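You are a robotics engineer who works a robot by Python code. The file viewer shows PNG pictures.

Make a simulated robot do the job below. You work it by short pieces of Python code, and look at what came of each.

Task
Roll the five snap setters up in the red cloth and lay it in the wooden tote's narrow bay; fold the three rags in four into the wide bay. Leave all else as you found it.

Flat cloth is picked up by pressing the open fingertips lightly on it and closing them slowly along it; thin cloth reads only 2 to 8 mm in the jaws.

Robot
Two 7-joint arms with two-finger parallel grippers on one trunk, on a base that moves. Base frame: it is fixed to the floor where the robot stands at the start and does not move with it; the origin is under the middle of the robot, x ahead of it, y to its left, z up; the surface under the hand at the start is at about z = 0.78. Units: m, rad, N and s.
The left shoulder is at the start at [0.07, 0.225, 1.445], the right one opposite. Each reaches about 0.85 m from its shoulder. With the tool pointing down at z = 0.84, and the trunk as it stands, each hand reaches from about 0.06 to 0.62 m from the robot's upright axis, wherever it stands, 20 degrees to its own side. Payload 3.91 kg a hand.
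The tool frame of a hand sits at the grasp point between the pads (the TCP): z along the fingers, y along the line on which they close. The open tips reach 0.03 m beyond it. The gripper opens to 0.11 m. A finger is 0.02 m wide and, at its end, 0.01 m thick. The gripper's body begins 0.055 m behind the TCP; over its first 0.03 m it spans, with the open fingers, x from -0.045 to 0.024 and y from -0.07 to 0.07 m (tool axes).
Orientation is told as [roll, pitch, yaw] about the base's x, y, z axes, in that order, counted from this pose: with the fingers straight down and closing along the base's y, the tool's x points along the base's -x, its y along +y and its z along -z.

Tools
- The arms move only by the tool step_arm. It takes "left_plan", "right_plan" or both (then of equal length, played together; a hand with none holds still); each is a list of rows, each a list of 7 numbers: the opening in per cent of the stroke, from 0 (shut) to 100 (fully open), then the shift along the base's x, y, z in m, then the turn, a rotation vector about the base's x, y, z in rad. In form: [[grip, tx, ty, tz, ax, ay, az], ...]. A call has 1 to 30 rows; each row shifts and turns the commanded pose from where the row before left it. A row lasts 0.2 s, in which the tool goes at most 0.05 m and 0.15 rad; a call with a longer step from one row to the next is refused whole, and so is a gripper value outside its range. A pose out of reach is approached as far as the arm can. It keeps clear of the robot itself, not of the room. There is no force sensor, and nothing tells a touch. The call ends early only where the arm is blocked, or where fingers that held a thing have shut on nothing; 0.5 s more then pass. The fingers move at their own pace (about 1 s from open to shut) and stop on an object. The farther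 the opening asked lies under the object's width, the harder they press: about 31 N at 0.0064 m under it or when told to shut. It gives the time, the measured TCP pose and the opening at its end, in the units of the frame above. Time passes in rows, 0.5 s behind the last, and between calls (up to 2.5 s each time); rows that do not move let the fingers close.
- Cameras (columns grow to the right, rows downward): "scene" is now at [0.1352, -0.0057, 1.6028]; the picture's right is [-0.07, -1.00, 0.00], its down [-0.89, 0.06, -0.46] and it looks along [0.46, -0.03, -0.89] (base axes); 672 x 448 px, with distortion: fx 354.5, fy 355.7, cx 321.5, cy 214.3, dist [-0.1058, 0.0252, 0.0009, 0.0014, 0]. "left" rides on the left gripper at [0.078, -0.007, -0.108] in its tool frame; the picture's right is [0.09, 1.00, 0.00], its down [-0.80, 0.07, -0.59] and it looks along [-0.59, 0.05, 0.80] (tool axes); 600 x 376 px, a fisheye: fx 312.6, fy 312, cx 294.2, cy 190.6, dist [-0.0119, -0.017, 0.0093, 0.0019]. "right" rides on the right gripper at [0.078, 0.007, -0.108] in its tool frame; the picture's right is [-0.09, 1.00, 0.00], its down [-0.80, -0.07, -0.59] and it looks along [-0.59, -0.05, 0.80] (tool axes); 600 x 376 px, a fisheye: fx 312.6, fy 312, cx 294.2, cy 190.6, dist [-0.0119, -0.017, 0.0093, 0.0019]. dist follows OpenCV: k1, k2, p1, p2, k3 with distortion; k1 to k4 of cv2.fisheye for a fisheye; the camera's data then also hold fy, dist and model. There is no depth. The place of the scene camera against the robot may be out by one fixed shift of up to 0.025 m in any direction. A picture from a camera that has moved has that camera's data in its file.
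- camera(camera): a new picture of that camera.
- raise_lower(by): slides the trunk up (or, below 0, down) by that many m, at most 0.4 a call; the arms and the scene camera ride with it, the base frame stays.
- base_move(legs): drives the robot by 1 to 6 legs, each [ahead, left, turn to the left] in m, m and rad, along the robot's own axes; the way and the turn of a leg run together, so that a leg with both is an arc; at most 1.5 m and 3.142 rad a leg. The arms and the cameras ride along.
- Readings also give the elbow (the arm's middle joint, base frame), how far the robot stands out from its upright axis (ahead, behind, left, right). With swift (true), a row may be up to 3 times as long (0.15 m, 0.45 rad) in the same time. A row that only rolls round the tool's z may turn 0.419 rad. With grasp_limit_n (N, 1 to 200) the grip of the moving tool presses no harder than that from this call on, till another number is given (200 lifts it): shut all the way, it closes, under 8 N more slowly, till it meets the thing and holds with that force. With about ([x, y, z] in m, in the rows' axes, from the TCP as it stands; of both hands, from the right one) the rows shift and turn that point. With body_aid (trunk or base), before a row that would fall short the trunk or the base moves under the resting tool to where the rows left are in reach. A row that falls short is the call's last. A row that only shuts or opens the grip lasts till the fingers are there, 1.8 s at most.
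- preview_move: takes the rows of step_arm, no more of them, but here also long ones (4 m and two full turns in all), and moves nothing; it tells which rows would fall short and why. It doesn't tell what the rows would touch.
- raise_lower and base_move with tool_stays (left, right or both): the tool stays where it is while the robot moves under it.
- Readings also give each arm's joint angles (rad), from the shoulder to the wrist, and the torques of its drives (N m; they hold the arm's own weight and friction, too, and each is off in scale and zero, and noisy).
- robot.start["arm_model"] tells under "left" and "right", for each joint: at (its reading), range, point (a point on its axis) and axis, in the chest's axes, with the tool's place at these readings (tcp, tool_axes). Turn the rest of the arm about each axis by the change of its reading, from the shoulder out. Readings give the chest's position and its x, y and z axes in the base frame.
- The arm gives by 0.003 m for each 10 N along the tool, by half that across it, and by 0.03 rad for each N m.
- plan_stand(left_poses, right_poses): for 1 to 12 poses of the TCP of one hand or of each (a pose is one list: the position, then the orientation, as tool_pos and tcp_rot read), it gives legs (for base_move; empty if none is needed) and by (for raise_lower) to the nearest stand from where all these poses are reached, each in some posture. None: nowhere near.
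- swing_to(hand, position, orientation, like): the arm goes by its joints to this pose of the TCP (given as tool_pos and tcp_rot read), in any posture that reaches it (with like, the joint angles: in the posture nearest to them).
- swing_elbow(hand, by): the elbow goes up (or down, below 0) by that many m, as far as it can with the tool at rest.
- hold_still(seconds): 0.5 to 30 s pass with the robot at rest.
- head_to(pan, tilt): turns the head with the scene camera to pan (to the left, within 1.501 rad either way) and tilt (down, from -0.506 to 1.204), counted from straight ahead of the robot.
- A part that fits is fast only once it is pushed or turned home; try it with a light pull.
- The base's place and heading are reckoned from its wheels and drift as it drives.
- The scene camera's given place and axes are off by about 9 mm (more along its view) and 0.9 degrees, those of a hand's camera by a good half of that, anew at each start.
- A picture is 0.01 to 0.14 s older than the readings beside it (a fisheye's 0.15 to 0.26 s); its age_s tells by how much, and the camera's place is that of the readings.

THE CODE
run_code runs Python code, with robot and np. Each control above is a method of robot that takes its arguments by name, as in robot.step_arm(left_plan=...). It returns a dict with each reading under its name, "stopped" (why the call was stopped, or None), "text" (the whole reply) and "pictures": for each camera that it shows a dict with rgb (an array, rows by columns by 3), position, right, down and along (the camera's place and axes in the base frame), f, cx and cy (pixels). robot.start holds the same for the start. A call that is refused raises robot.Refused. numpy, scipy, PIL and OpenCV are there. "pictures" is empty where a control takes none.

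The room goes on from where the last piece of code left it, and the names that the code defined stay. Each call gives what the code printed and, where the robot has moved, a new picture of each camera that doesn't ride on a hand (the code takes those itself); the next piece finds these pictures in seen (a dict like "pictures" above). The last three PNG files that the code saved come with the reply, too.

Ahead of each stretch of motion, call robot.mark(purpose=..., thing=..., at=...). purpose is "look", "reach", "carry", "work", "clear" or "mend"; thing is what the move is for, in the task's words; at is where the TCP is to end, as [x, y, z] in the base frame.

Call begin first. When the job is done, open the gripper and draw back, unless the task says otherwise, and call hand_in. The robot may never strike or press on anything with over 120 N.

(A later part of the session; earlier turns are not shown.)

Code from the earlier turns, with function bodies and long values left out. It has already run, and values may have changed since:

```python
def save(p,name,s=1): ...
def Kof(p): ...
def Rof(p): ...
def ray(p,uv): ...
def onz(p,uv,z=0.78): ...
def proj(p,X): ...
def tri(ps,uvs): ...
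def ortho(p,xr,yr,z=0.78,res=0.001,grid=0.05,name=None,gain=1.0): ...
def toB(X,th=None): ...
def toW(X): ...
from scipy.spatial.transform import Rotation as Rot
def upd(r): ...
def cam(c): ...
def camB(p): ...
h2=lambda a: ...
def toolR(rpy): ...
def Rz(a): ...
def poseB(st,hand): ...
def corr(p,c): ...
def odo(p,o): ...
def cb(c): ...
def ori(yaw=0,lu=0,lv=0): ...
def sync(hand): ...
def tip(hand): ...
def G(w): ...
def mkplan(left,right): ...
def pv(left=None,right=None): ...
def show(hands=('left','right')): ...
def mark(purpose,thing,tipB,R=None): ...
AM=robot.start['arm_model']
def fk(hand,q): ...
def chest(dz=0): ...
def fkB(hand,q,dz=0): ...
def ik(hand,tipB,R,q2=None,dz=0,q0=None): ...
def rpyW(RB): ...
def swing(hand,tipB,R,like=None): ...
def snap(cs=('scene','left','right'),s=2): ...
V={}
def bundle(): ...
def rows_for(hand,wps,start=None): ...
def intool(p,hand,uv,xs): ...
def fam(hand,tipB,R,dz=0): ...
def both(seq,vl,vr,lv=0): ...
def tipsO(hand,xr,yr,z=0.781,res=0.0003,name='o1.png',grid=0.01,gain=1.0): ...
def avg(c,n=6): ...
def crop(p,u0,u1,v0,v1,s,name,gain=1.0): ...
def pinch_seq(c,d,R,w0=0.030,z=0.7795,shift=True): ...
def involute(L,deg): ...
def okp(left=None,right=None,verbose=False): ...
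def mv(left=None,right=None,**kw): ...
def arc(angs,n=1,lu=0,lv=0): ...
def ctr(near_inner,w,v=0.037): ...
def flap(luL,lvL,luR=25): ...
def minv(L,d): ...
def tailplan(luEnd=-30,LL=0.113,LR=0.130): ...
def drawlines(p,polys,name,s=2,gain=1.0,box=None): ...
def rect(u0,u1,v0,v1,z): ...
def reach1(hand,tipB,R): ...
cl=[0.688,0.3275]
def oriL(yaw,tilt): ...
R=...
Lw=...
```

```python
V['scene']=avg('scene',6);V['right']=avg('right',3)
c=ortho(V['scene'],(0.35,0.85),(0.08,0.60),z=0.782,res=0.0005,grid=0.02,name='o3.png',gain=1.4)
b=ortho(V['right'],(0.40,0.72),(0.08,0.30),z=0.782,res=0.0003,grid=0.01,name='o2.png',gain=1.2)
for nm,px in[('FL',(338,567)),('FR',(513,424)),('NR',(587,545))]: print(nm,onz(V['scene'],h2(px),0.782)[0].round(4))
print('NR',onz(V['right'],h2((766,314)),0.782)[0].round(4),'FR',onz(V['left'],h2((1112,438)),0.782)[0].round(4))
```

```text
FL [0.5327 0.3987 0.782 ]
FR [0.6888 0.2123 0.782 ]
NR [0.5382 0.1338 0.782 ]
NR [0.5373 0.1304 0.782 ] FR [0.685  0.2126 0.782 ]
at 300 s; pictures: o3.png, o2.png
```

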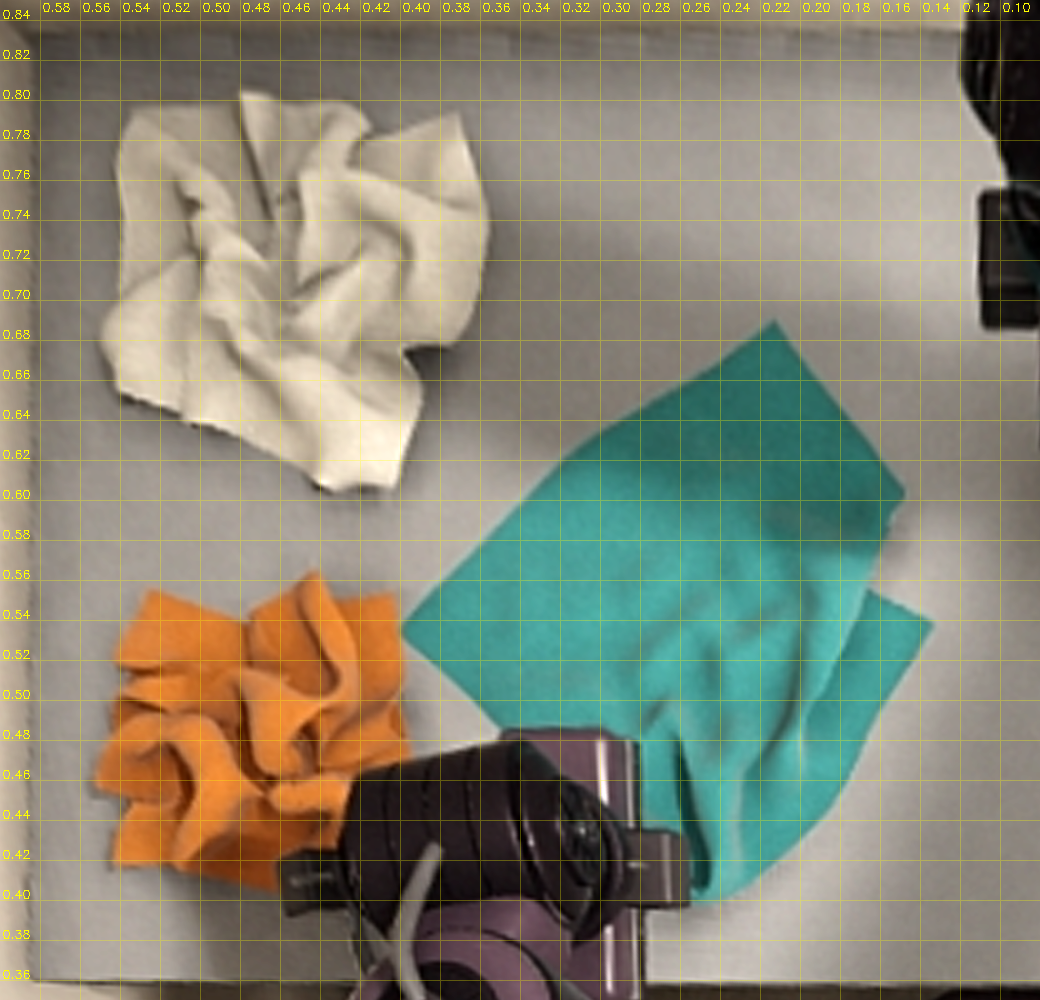

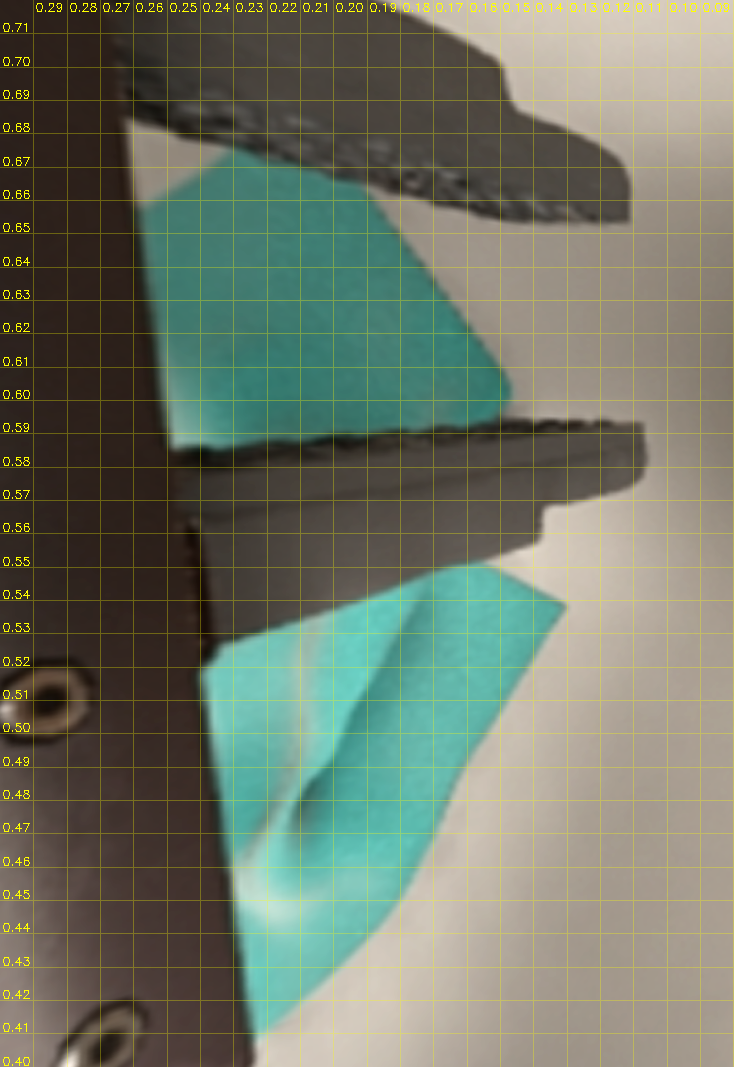

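```python
cr=[0.5228,0.1568];RQ=ori(56.5)
Rw=[([0.565,0.11,0.865],ori(73,-4),G(0.03),3),([0.526,0.154,0.815],RQ,G(0.03),3),([cr[0],cr[1],0.7795],RQ,G(0.03),3)]
mark('reach','teal rag',Rw[-1][0],RQ)
mv(right=Rw)
V['right']=avg('right',3);save(V['right'],'right.png',2)
b=tipsO('right',(0.46,0.60),(0.09,0.23),z=0.782,res=0.0002,name='o2.png',gain=1.2)
```

```text
right tip [0.5232 0.157  0.7817] err [0.0005 0.0003 0.0022] rerr 0.008 w 0.0298 q [ 1.04 -0.08 -1.84  1.09 -1.13 -0.36  1.75] elb [ 0.469 -0.1    1.194]
at 302 s; pictures: scene, right.png, o2.png
```

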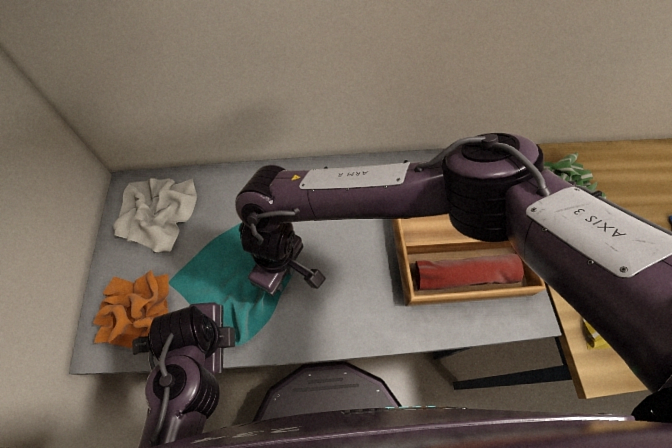

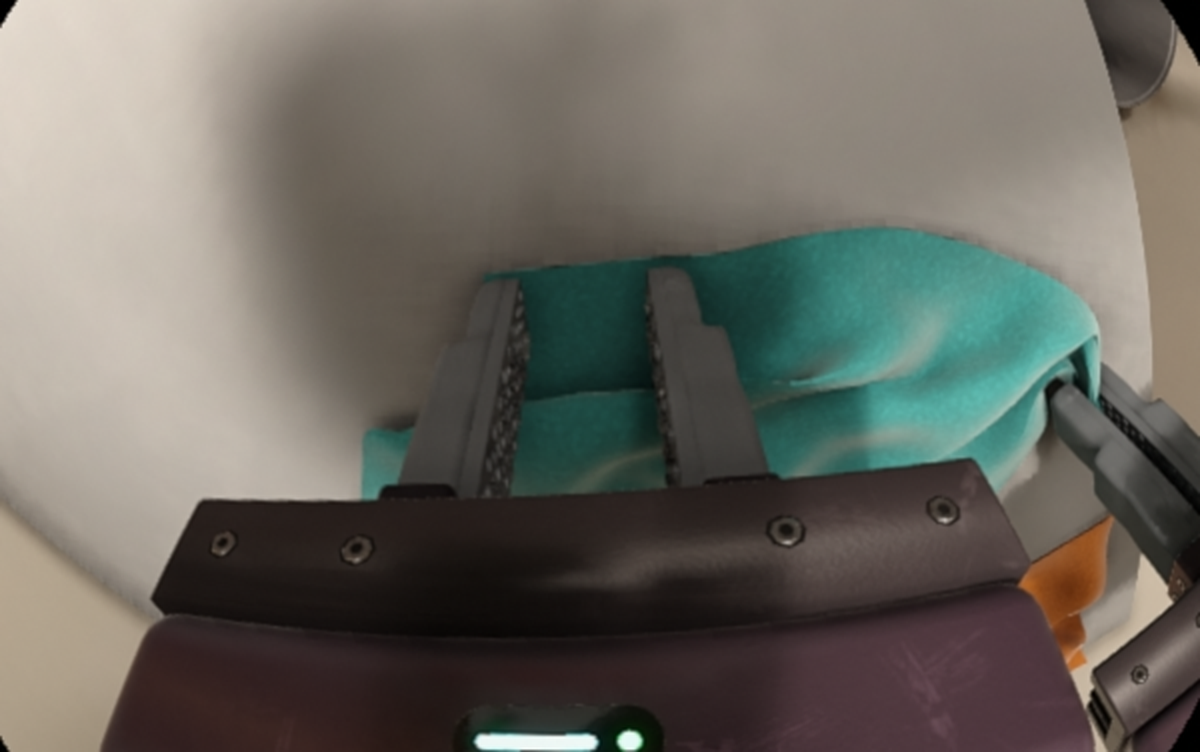

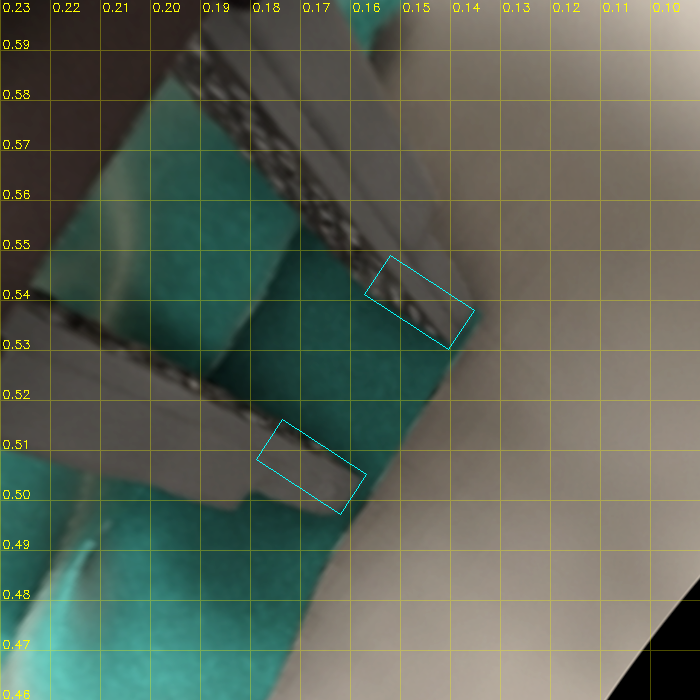

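```python
Rw=pinch_seq(cr,(-0.834,0.552),RQ,0.030,0.7795)
mv(right=Rw)
V['right']=avg('right',3);save(V['right'],'right.png',2)
def liftplan(u0,luL=0,luR=0,zL=0.975):
    Lw=[([0.42,0.272,0.815],ori(-90,-4),0,2),([0.42+(u0-0.42)*0.5,0.255,0.89],ori(-90,luL*0.5),0,3),([u0,0.233,zL],ori(-90,luL),0,4)]
    Rw=[([0.50,0.135,0.825],ori(42),0,2),([0.49,0.085,0.91],ori(20,luR*0.5),0,3),([u0,0.048,zL+0.028],ori(0,luR),0,4)]
    return Lw,Rw
for u0 in(0.46,0.50,0.53):
    for luL,luR in[(0,0),(-15,0),(-15,15)]:
        print(u0,luL,luR,okp(*liftplan(u0,luL,luR)))
```

```text
right tip [0.5131 0.1639 0.7818] err [ 0.0017 -0.0005  0.0023] rerr 0.005 w 0.0028 q [ 1.03 -0.09 -1.84  1.12 -1.13 -0.39  1.78] elb [ 0.467 -0.098  1.191]
PREVIEW 9 right hand would fall short: row 7, 8, 9 (row 7: joint 5, 7 at its end (1 is at the shoulder); short by 0.004 m and 0.017 rad; another posture of the arm reaches the last pose; with body_aid the robot looks for a place from which 
0.46 0 0 False
PREVIEW 9 right hand would fall short: row 7, 8, 9 (row 7: joint 5, 7 at its end (1 is at the shoulder); short by 0.004 m and 0.017 rad; another posture of the arm reaches the last pose; with body_aid the robot looks for a place from which 
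0.46 -15 0 False
PREVIEW 9 right hand would fall short: row 9 (row 9: joint 5, 7 at its end (1 is at the shoulder); short by 0.016 m and 0.087 rad; another posture of the arm reaches the last pose; with body_aid the robot looks for a place from which the ro
0.46 -15 15 False
PREVIEW 9 right hand would fall short: row 8, 9 (row 8: joint 5, 7 at its end (1 is at the shoulder); short by 0.014 m and 0.052 rad; another posture of the arm reaches the last pose; with body_aid the robot looks for a place from which the
0.5 0 0 False
PREVIEW 9 right hand would fall short: row 8, 9 (row 8: joint 5, 7 at its end (1 is at the shoulder); short by 0.014 m and 0.052 rad; another posture of the arm reaches the last pose; with body_aid the robot looks for a place from which the
0.5 -15 0 False
0.5 -15 15 True
PREVIEW 9 right hand would fall short: row 9 (row 9: joint 5, 7 at its end (1 is at the shoulder); short by 0.013 m and 0.07 rad; another posture of the arm reaches the last pose; with body_aid the robot looks for a place from which the row
0.53 0 0 False
PREVIEW 9 right hand would fall short: row 9 (row 9: joint 5, 7 at its end (1 is at the shoulder); short by 0.013 m and 0.07 rad; another posture of the arm reaches the last pose; with body_aid the robot looks for a place from which the row
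0.53 -15 0 False
0.53 -15 15 True
at 305 s; pictures: scene, right.png
```

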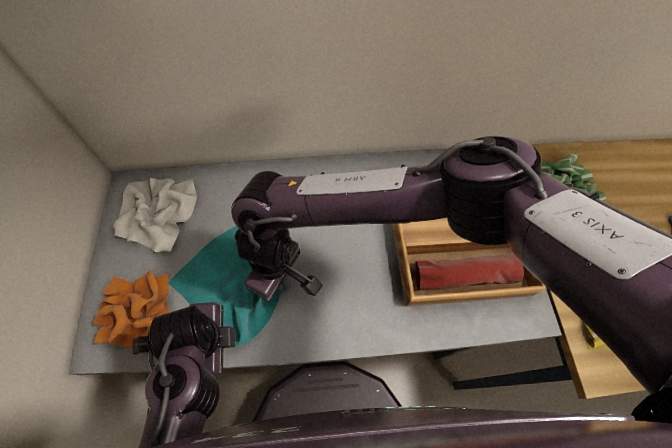

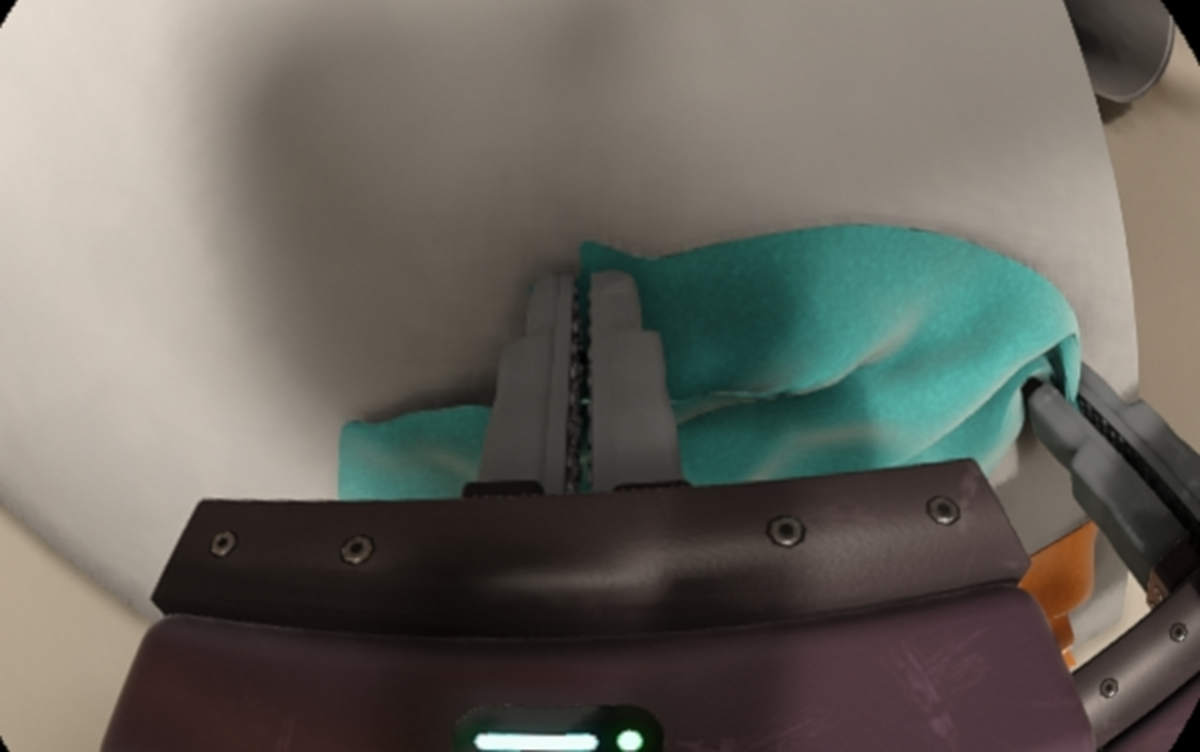

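```python
print(np.round(AM['right']['range'],2).tolist(),np.round(AM['left']['range'],2).tolist())
Lw,Rw=liftplan(0.50,-15,15)
Ll=[([0.55,0.233,0.92],ori(-90,-10),0,2),([0.60,0.233,0.865],ori(-90,-5),0,2),([0.57,0.233,0.82],ori(-90,-5),0,2),([0.54,0.233,0.79],ori(-90,0),0,2)]
Rl=[([0.55,0.048,0.948],ori(0,15),0,2),([0.60,0.048,0.893],ori(0,15),0,2),([0.56,0.048,0.835],ori(0,8),0,2),([0.512,0.048,0.79],ori(0,0),0,2)]
print(okp(Lw+Ll,Rw+Rl,True))
mark('work','teal rag',Lw[-1][0],Lw[-1][1])
mv(left=Lw,right=Rw)
robot.hold_still(seconds=0.5)
snap(('scene','left','right'))
```

```text
[[-1.15, 2.97], [-0.4, 2.57], [-2.57, 2.57], [0.03, 2.51], [-1.47, 1.47], [-2.01, 2.01], [-3.0, 3.0]] [[-1.15, 2.97], [-0.4, 2.57], [-2.57, 2.57], [0.03, 2.51], [-1.47, 1.47], [-2.01, 2.01], [-3.0, 3.0]]
PREVIEW 17 every row is in reach
True
left tip [0.5012 0.2341 0.9751] err [0.0012 0.0012 0.0001] rerr 0.003 w 0.0032 q [-0.26  0.42 -0.5   2.38  0.44 -1.73 -1.37] elb [0.159 0.419 1.076]
right tip [0.5007 0.0473 1.0033] err [ 0.0008 -0.0008  0.0002] rerr 0.007 w 0.0026 q [ 1.6   0.34 -1.79  1.8  -1.39  0.24  3.02] elb [ 0.504 -0.226  1.353]
at 309 s; pictures: scene, scene.png, left.png, right.png
```

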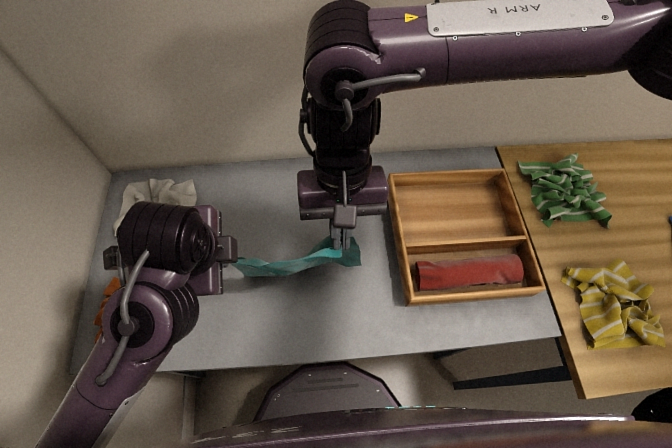

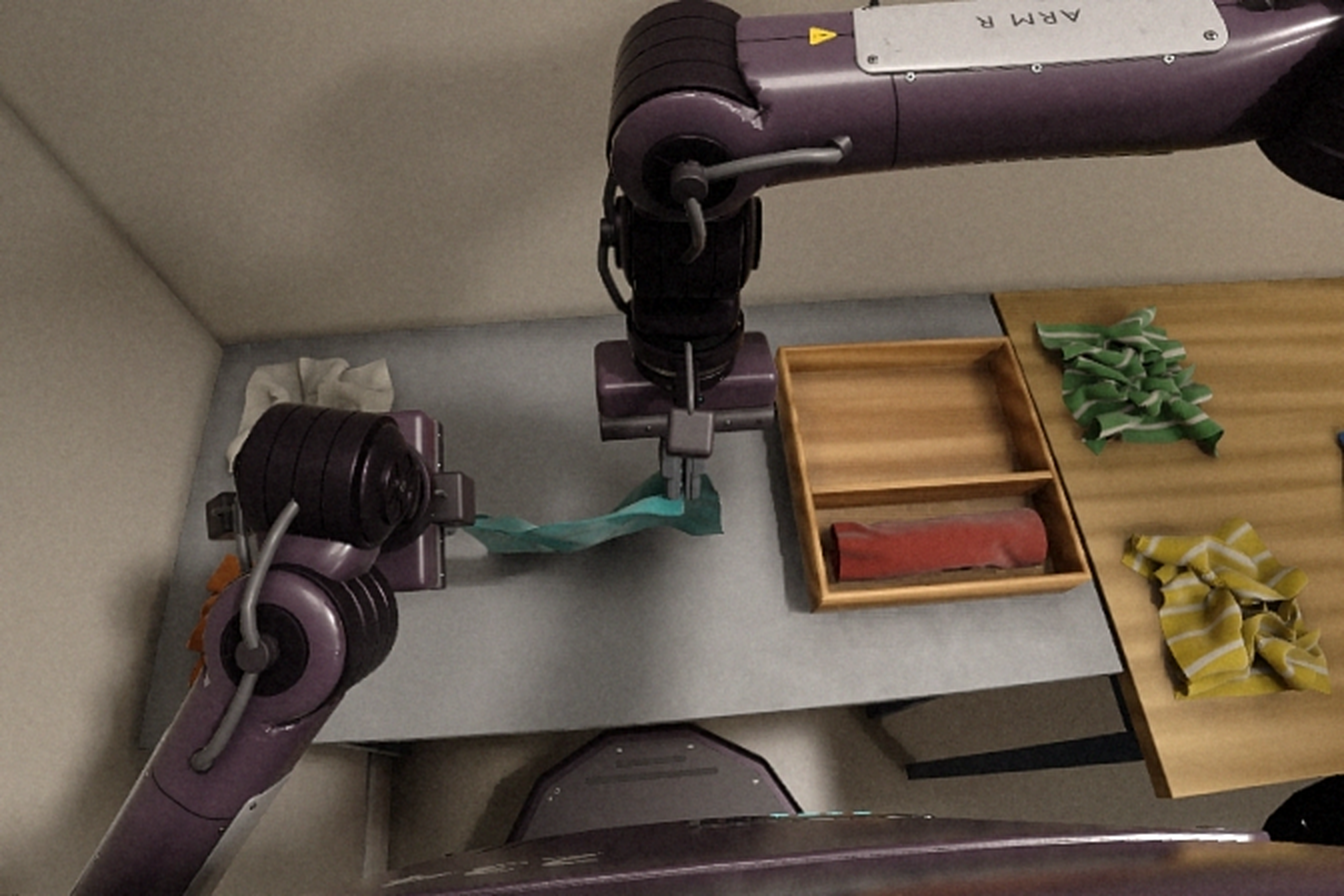

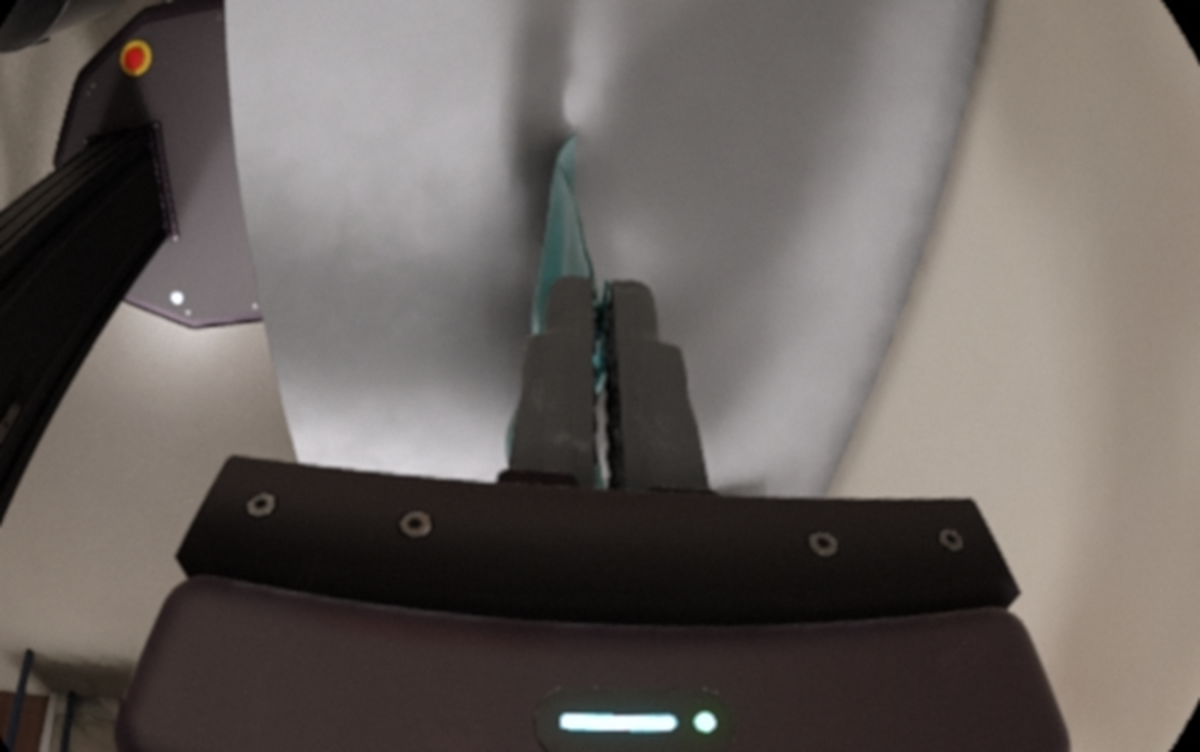

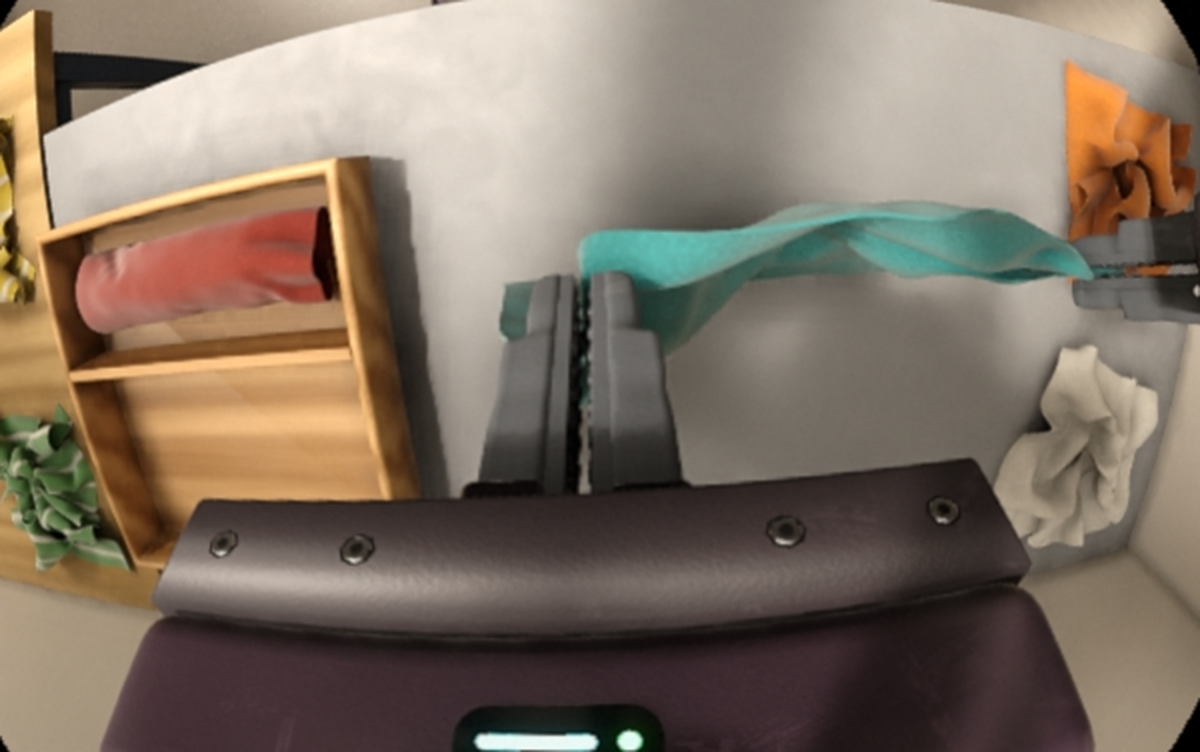

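```python
V['scene']=avg('scene',5);V['right']=avg('right',3);V['left']=avg('left',3)
crop(V['scene'],220,380,220,290,7,'c1.png',1.7)
crop(V['right'],240,570,85,195,4,'c2.png',1.3)
print(onz(V['left'],h2((575,138)),0.79),onz(V['left'],h2((575,138)),0.80))
```

```text
[[0.5391 0.2323 0.79  ]] [[0.5366 0.2348 0.8   ]]
at 309 s; pictures: c1.png, c2.png
```

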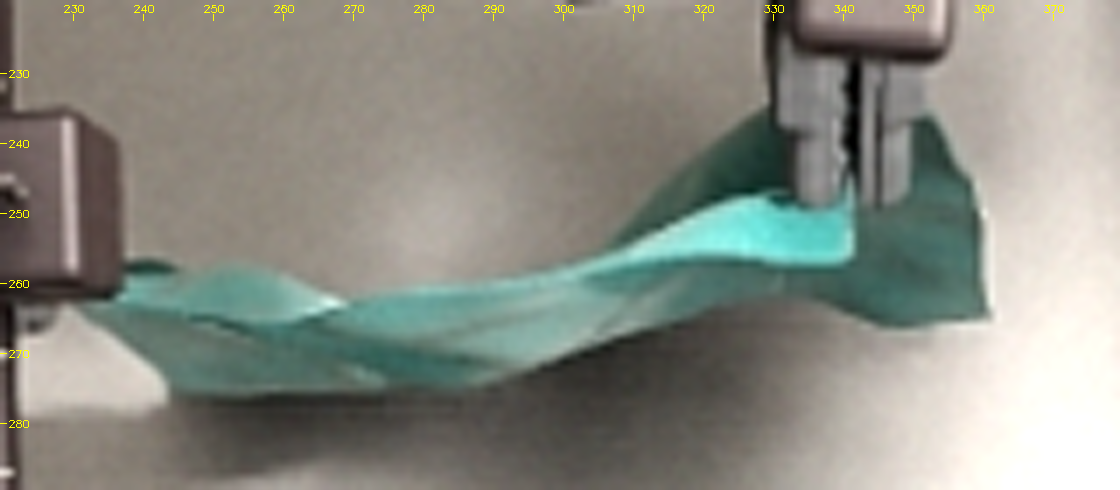

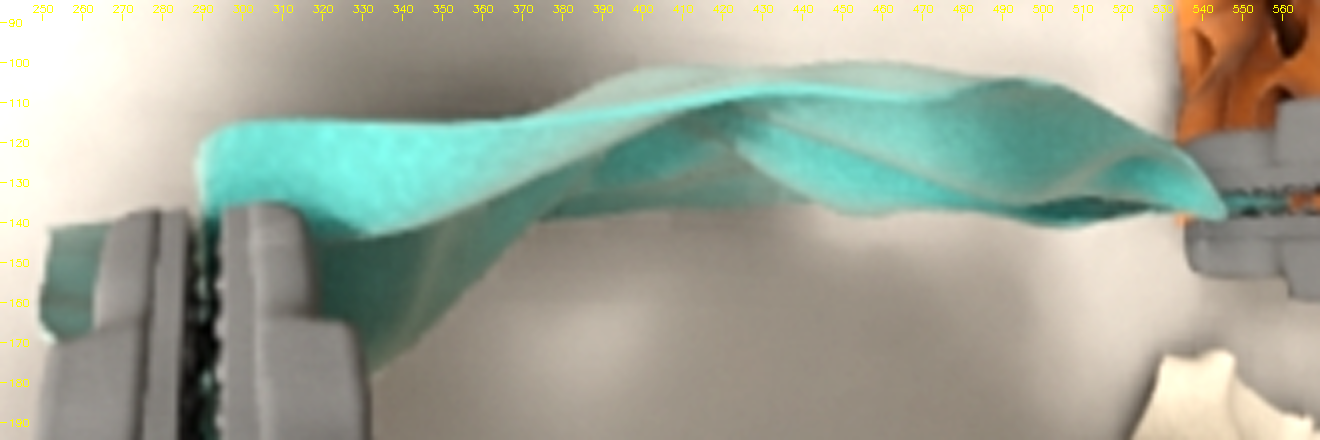

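```python
print('BL',tri([V['scene'],V['left']],[(243.5,276.5),h2((575,136))]))
print('BR',tri([V['scene'],V['right']],[(361,265),(251.5,141)]))
for z in(0.782,0.79,0.80): print(z,onz(V['scene'],(243.5,276.5),z)[0].round(4),onz(V['scene'],(361,265),z)[0].round(4),onz(V['right'],(251.5,141),z)[0].round(4))
```

```text
BL (array([0.5348, 0.2357, 0.7965]), [0.0026, 0.0026])
BR (array([ 0.5278, -0.0043,  0.8267]), [0.0006, 0.0006])
0.782 [0.5369 0.2389 0.782 ] [ 0.543  -0.0103  0.782 ] [ 0.5366 -0.013   0.782 ]
0.79 [0.5343 0.2373 0.79  ] [ 0.5403 -0.0091  0.79  ] [ 0.5351 -0.0115  0.79  ]
0.8 [0.5309 0.2353 0.8   ] [ 0.5368 -0.0077  0.8   ] [ 0.5331 -0.0097  0.8   ]
at 309 s; pictures: none, as the robot has not moved
```

```python
Ll=[([0.497,0.234,0.968],ori(-90,-15),0,2),([0.525,0.234,0.94],ori(-90,-13),0,2),([0.575,0.234,0.892],ori(-90,-10),0,2),([0.612,0.234,0.855],ori(-90,-8),0,2),([0.598,0.234,0.828],ori(-90,-8),0,2),([0.578,0.234,0.808],ori(-90,-6),0,2)]
Rl=[([0.497,0.046,0.972],ori(0,15),0,2),([0.525,0.046,0.945],ori(0,15),0,2),([0.575,0.046,0.898],ori(0,15),0,2),([0.610,0.046,0.862],ori(0,13),0,2),([0.585,0.046,0.832],ori(0,8),0,2),([0.553,0.046,0.808],ori(0,3),0,2)]
mark('work','teal rag',Ll[-1][0],Ll[-1][1])
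mv(left=Ll,right=Rl)
snap(('scene','left','right'))
```

```text
left tip [0.5784 0.2349 0.8084] err [0.0001 0.001  0.0004] rerr 0.010 w 0.0032 q [-0.11  0.02 -0.27  1.68  0.33 -1.45 -1.64] elb [0.2   0.306 1.048]
right tip [0.5539 0.0451 0.8085] err [ 0.001  -0.001   0.0005] rerr 0.006 w 0.0026 q [ 1.25  0.22 -1.99  1.39 -1.05 -0.17  2.74] elb [ 0.494 -0.193  1.249]
at 311 s; pictures: scene, scene.png, left.png, right.png
```

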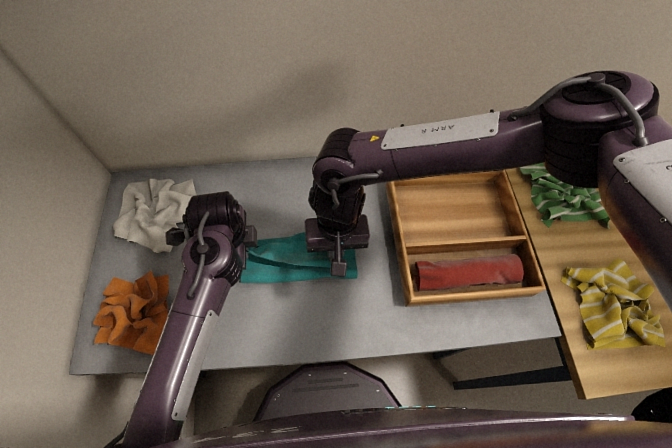

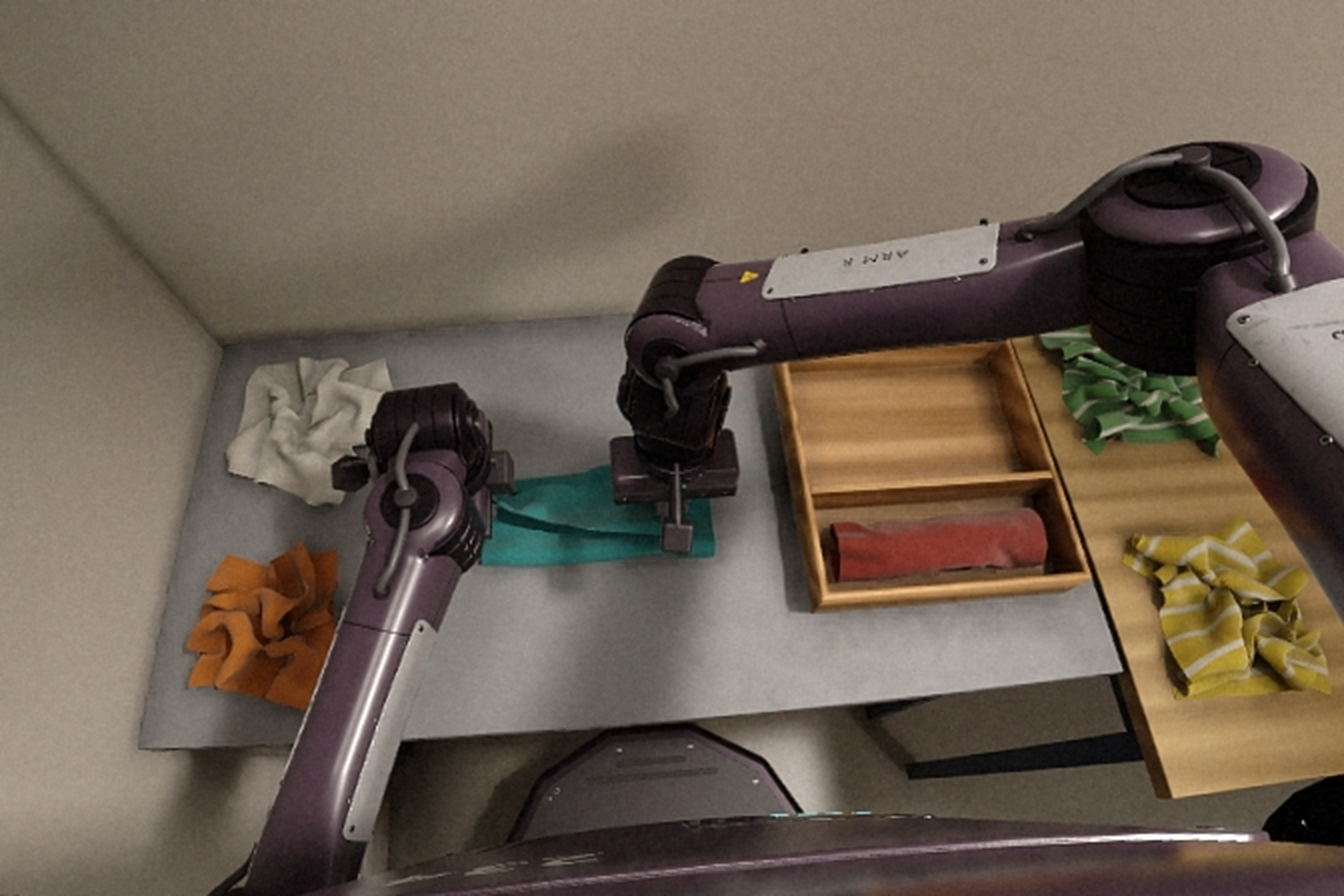

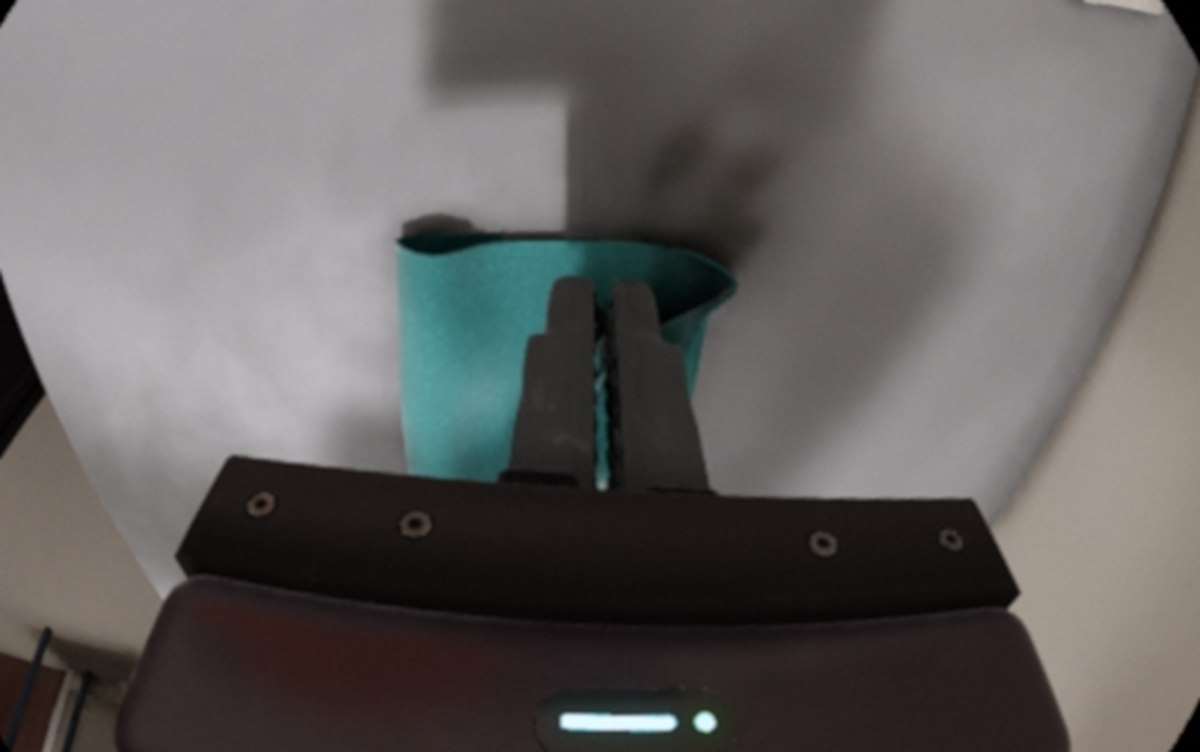

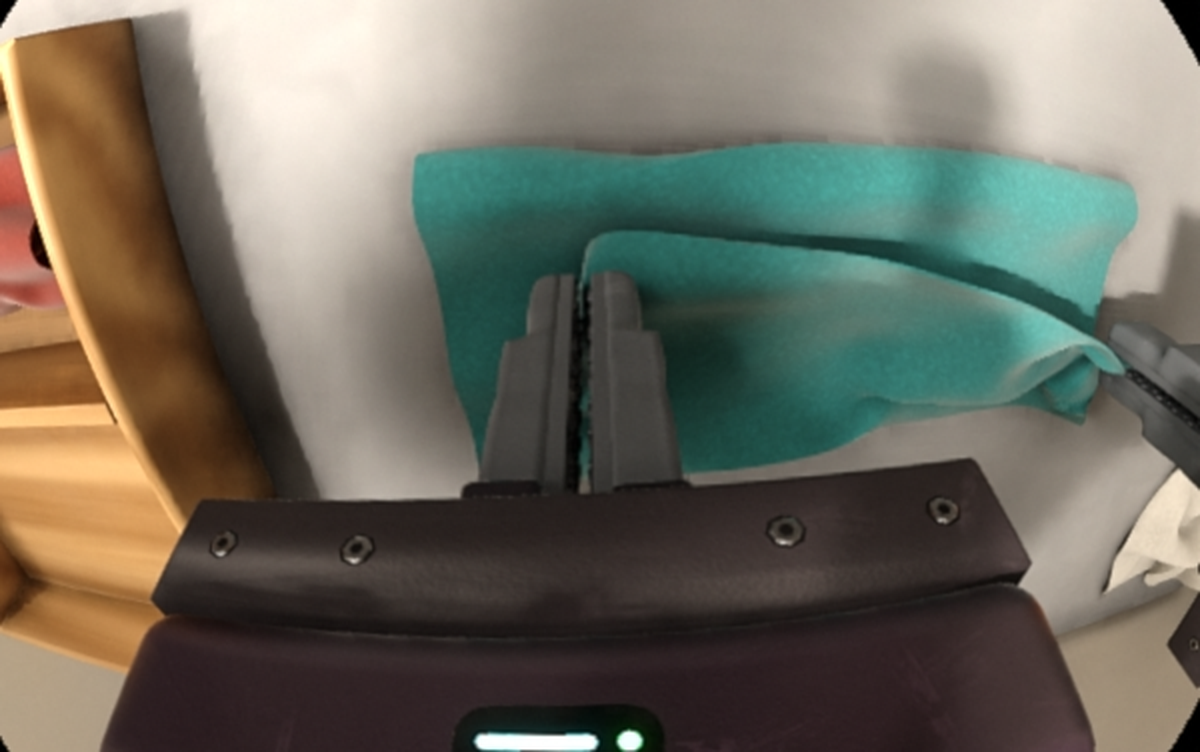

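```python
V['left']=avg('left',4);V['right']=avg('right',3)
crop(V['left'],185,385,90,190,6,'c1.png',1.8)
a=tipsO('left',(0.48,0.68),(0.10,0.30),z=0.783,res=0.00025,name='o1.png',gain=1.5)
b=tipsO('right',(0.48,0.68),(-0.04,0.28),z=0.783,res=0.0003,name='o2.png',gain=1.2)
```

```text
at 311 s; pictures: c1.png, o1.png, o2.png
```

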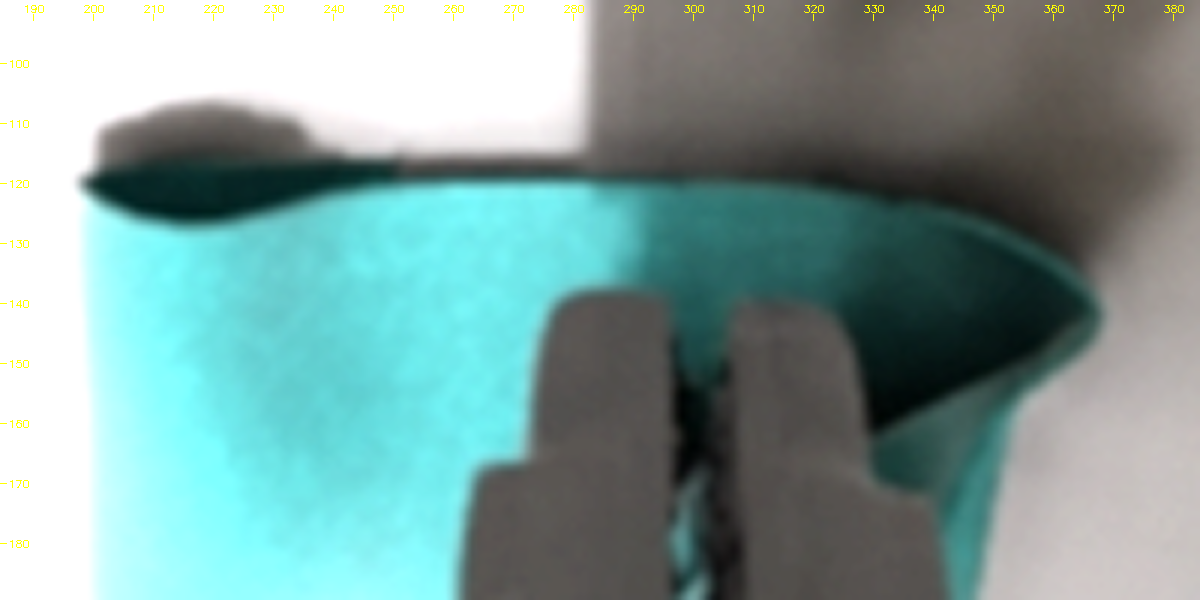

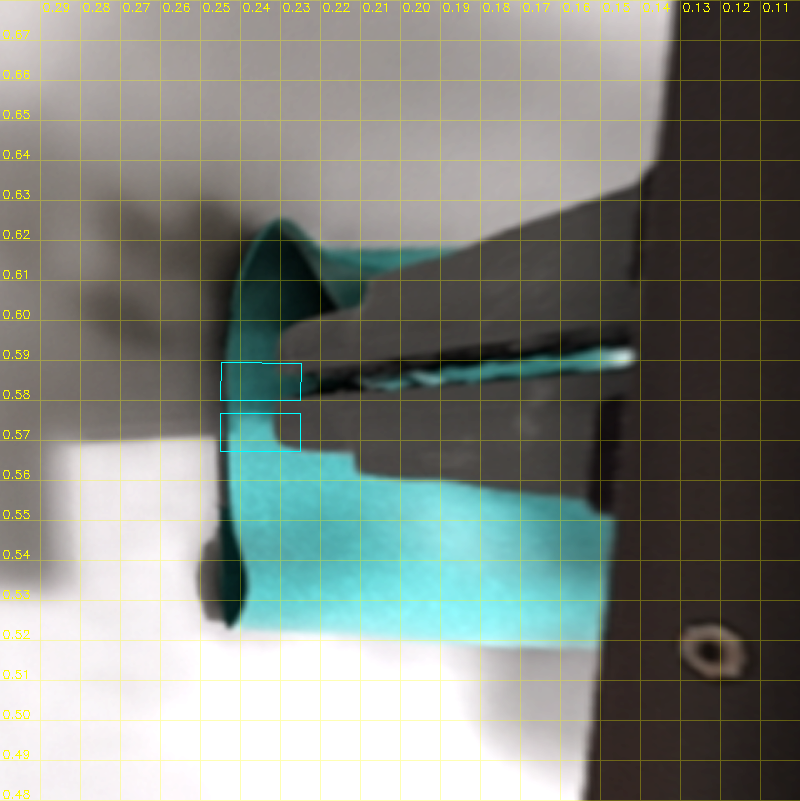

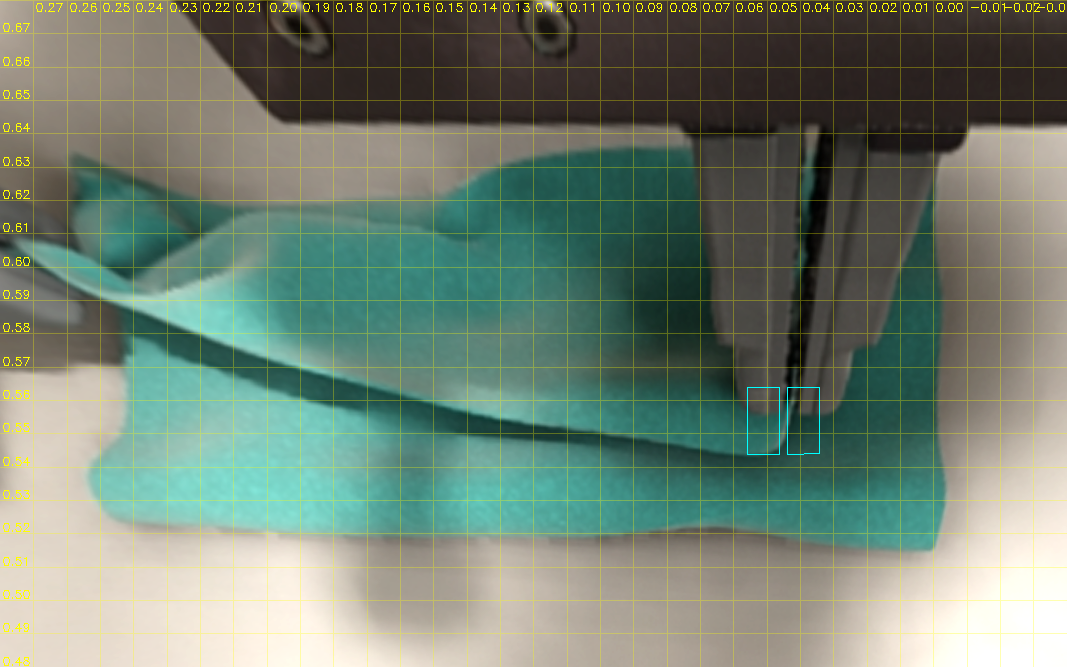

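```python
def uplan(u0,luR,yawR,z=1.0):
    Lw=[([0.578,0.234,0.85],ori(-90,-8),0,2),([0.55,0.234,0.92],ori(-90,-12),0,2),([u0+0.01,0.234,0.975],ori(-90,-15),0,2),([u0,0.234,z],ori(-90,-15),0,2)]
    Rw=[([0.565,0.046,0.853],ori(yawR*0.3,luR*0.4),0,2),([0.548,0.046,0.925],ori(yawR*0.7,luR*0.8),0,2),([u0+0.01,0.046,0.98],ori(yawR,luR),0,2),([u0,0.046,z+0.008],ori(yawR,luR),0,2)]
    return Lw,Rw
def dplan(u0,luR,yawR,z=1.0):
    Ll=[([u0+0.03,0.234,z-0.014],ori(-90,-14),0,1),([u0+0.065,0.234,z-0.04],ori(-90,-12),0,1),([u0+0.10,0.234,z-0.074],ori(-90,-10),0,1),([u0+0.13,0.234,z-0.108],ori(-90,-9),0,1),([u0+0.145,0.234,z-0.135],ori(-90,-8),0,1),([u0+0.13,0.234,z-0.165],ori(-90,-8),0,2),([u0+0.10,0.234,z-0.19],ori(-90,-6),0,2)]
    Rl=[([u0+0.03,0.046,z-0.006],ori(yawR,luR),0,1),([u0+0.065,0.046,z-0.032],ori(yawR,luR),0,1),([u0+0.10,0.046,z-0.066],ori(yawR*.8,luR*.9),0,1),([u0+0.13,0.046,z-0.10],ori(yawR*.6,luR*.8),0,1),([u0+0.145,0.046,z-0.127],ori(yawR*.4,luR*.65),0,1),([u0+0.118,0.046,z-0.16],ori(0,luR*.4),0,2),([u0+0.075,0.046,z-0.19],ori(0,luR*.15),0,2)]
    return Ll,Rl
for u0,luR,yawR in[(0.47,25,0),(0.47,30,10),(0.46,30,10),(0.48,25,10),(0.49,25,10)]:
    a,b=uplan(u0,luR,yawR);c,d=dplan(u0,luR,yawR)
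    print(u0,luR,yawR,okp(a+c,b+d))
```

```text
0.47 25 0 True
0.47 30 10 True
  long rows left 0.0534 0.035
0.46 30 10 True
0.48 25 10 True
0.49 25 10 True
at 311 s; pictures: scene
```

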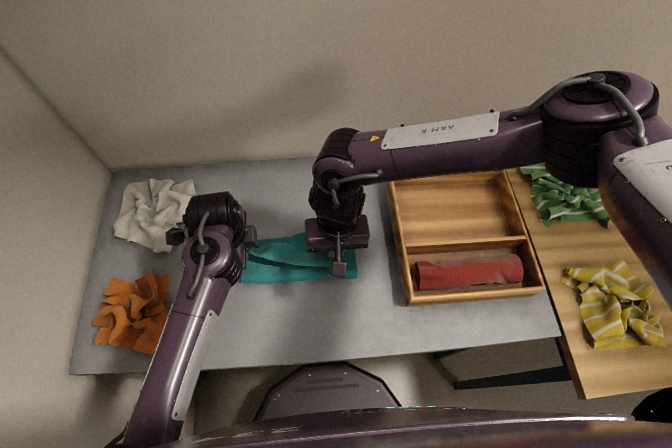

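```python
a,b=uplan(0.47,28,4)
mark('mend','teal rag',a[-1][0],a[-1][1])
mv(left=a,right=b)
robot.hold_still(seconds=0.5)
snap(('scene','left','right'))
```

```text
left tip [0.4704 0.2356 1.0002] err [0.0002 0.0019 0.0001] rerr 0.011 w 0.0032 q [-0.3   0.53 -0.54  2.52  0.46 -1.78 -1.29] elb [0.153 0.448 1.09 ]
right tip [0.4708 0.0453 1.0087] err [ 0.0008 -0.0008  0.0007] rerr 0.003 w 0.0026 q [ 1.71  0.29 -1.96  1.74 -1.27  0.55  2.93] elb [ 0.506 -0.212  1.38 ]
at 316 s; pictures: scene, scene.png, left.png, right.png
```

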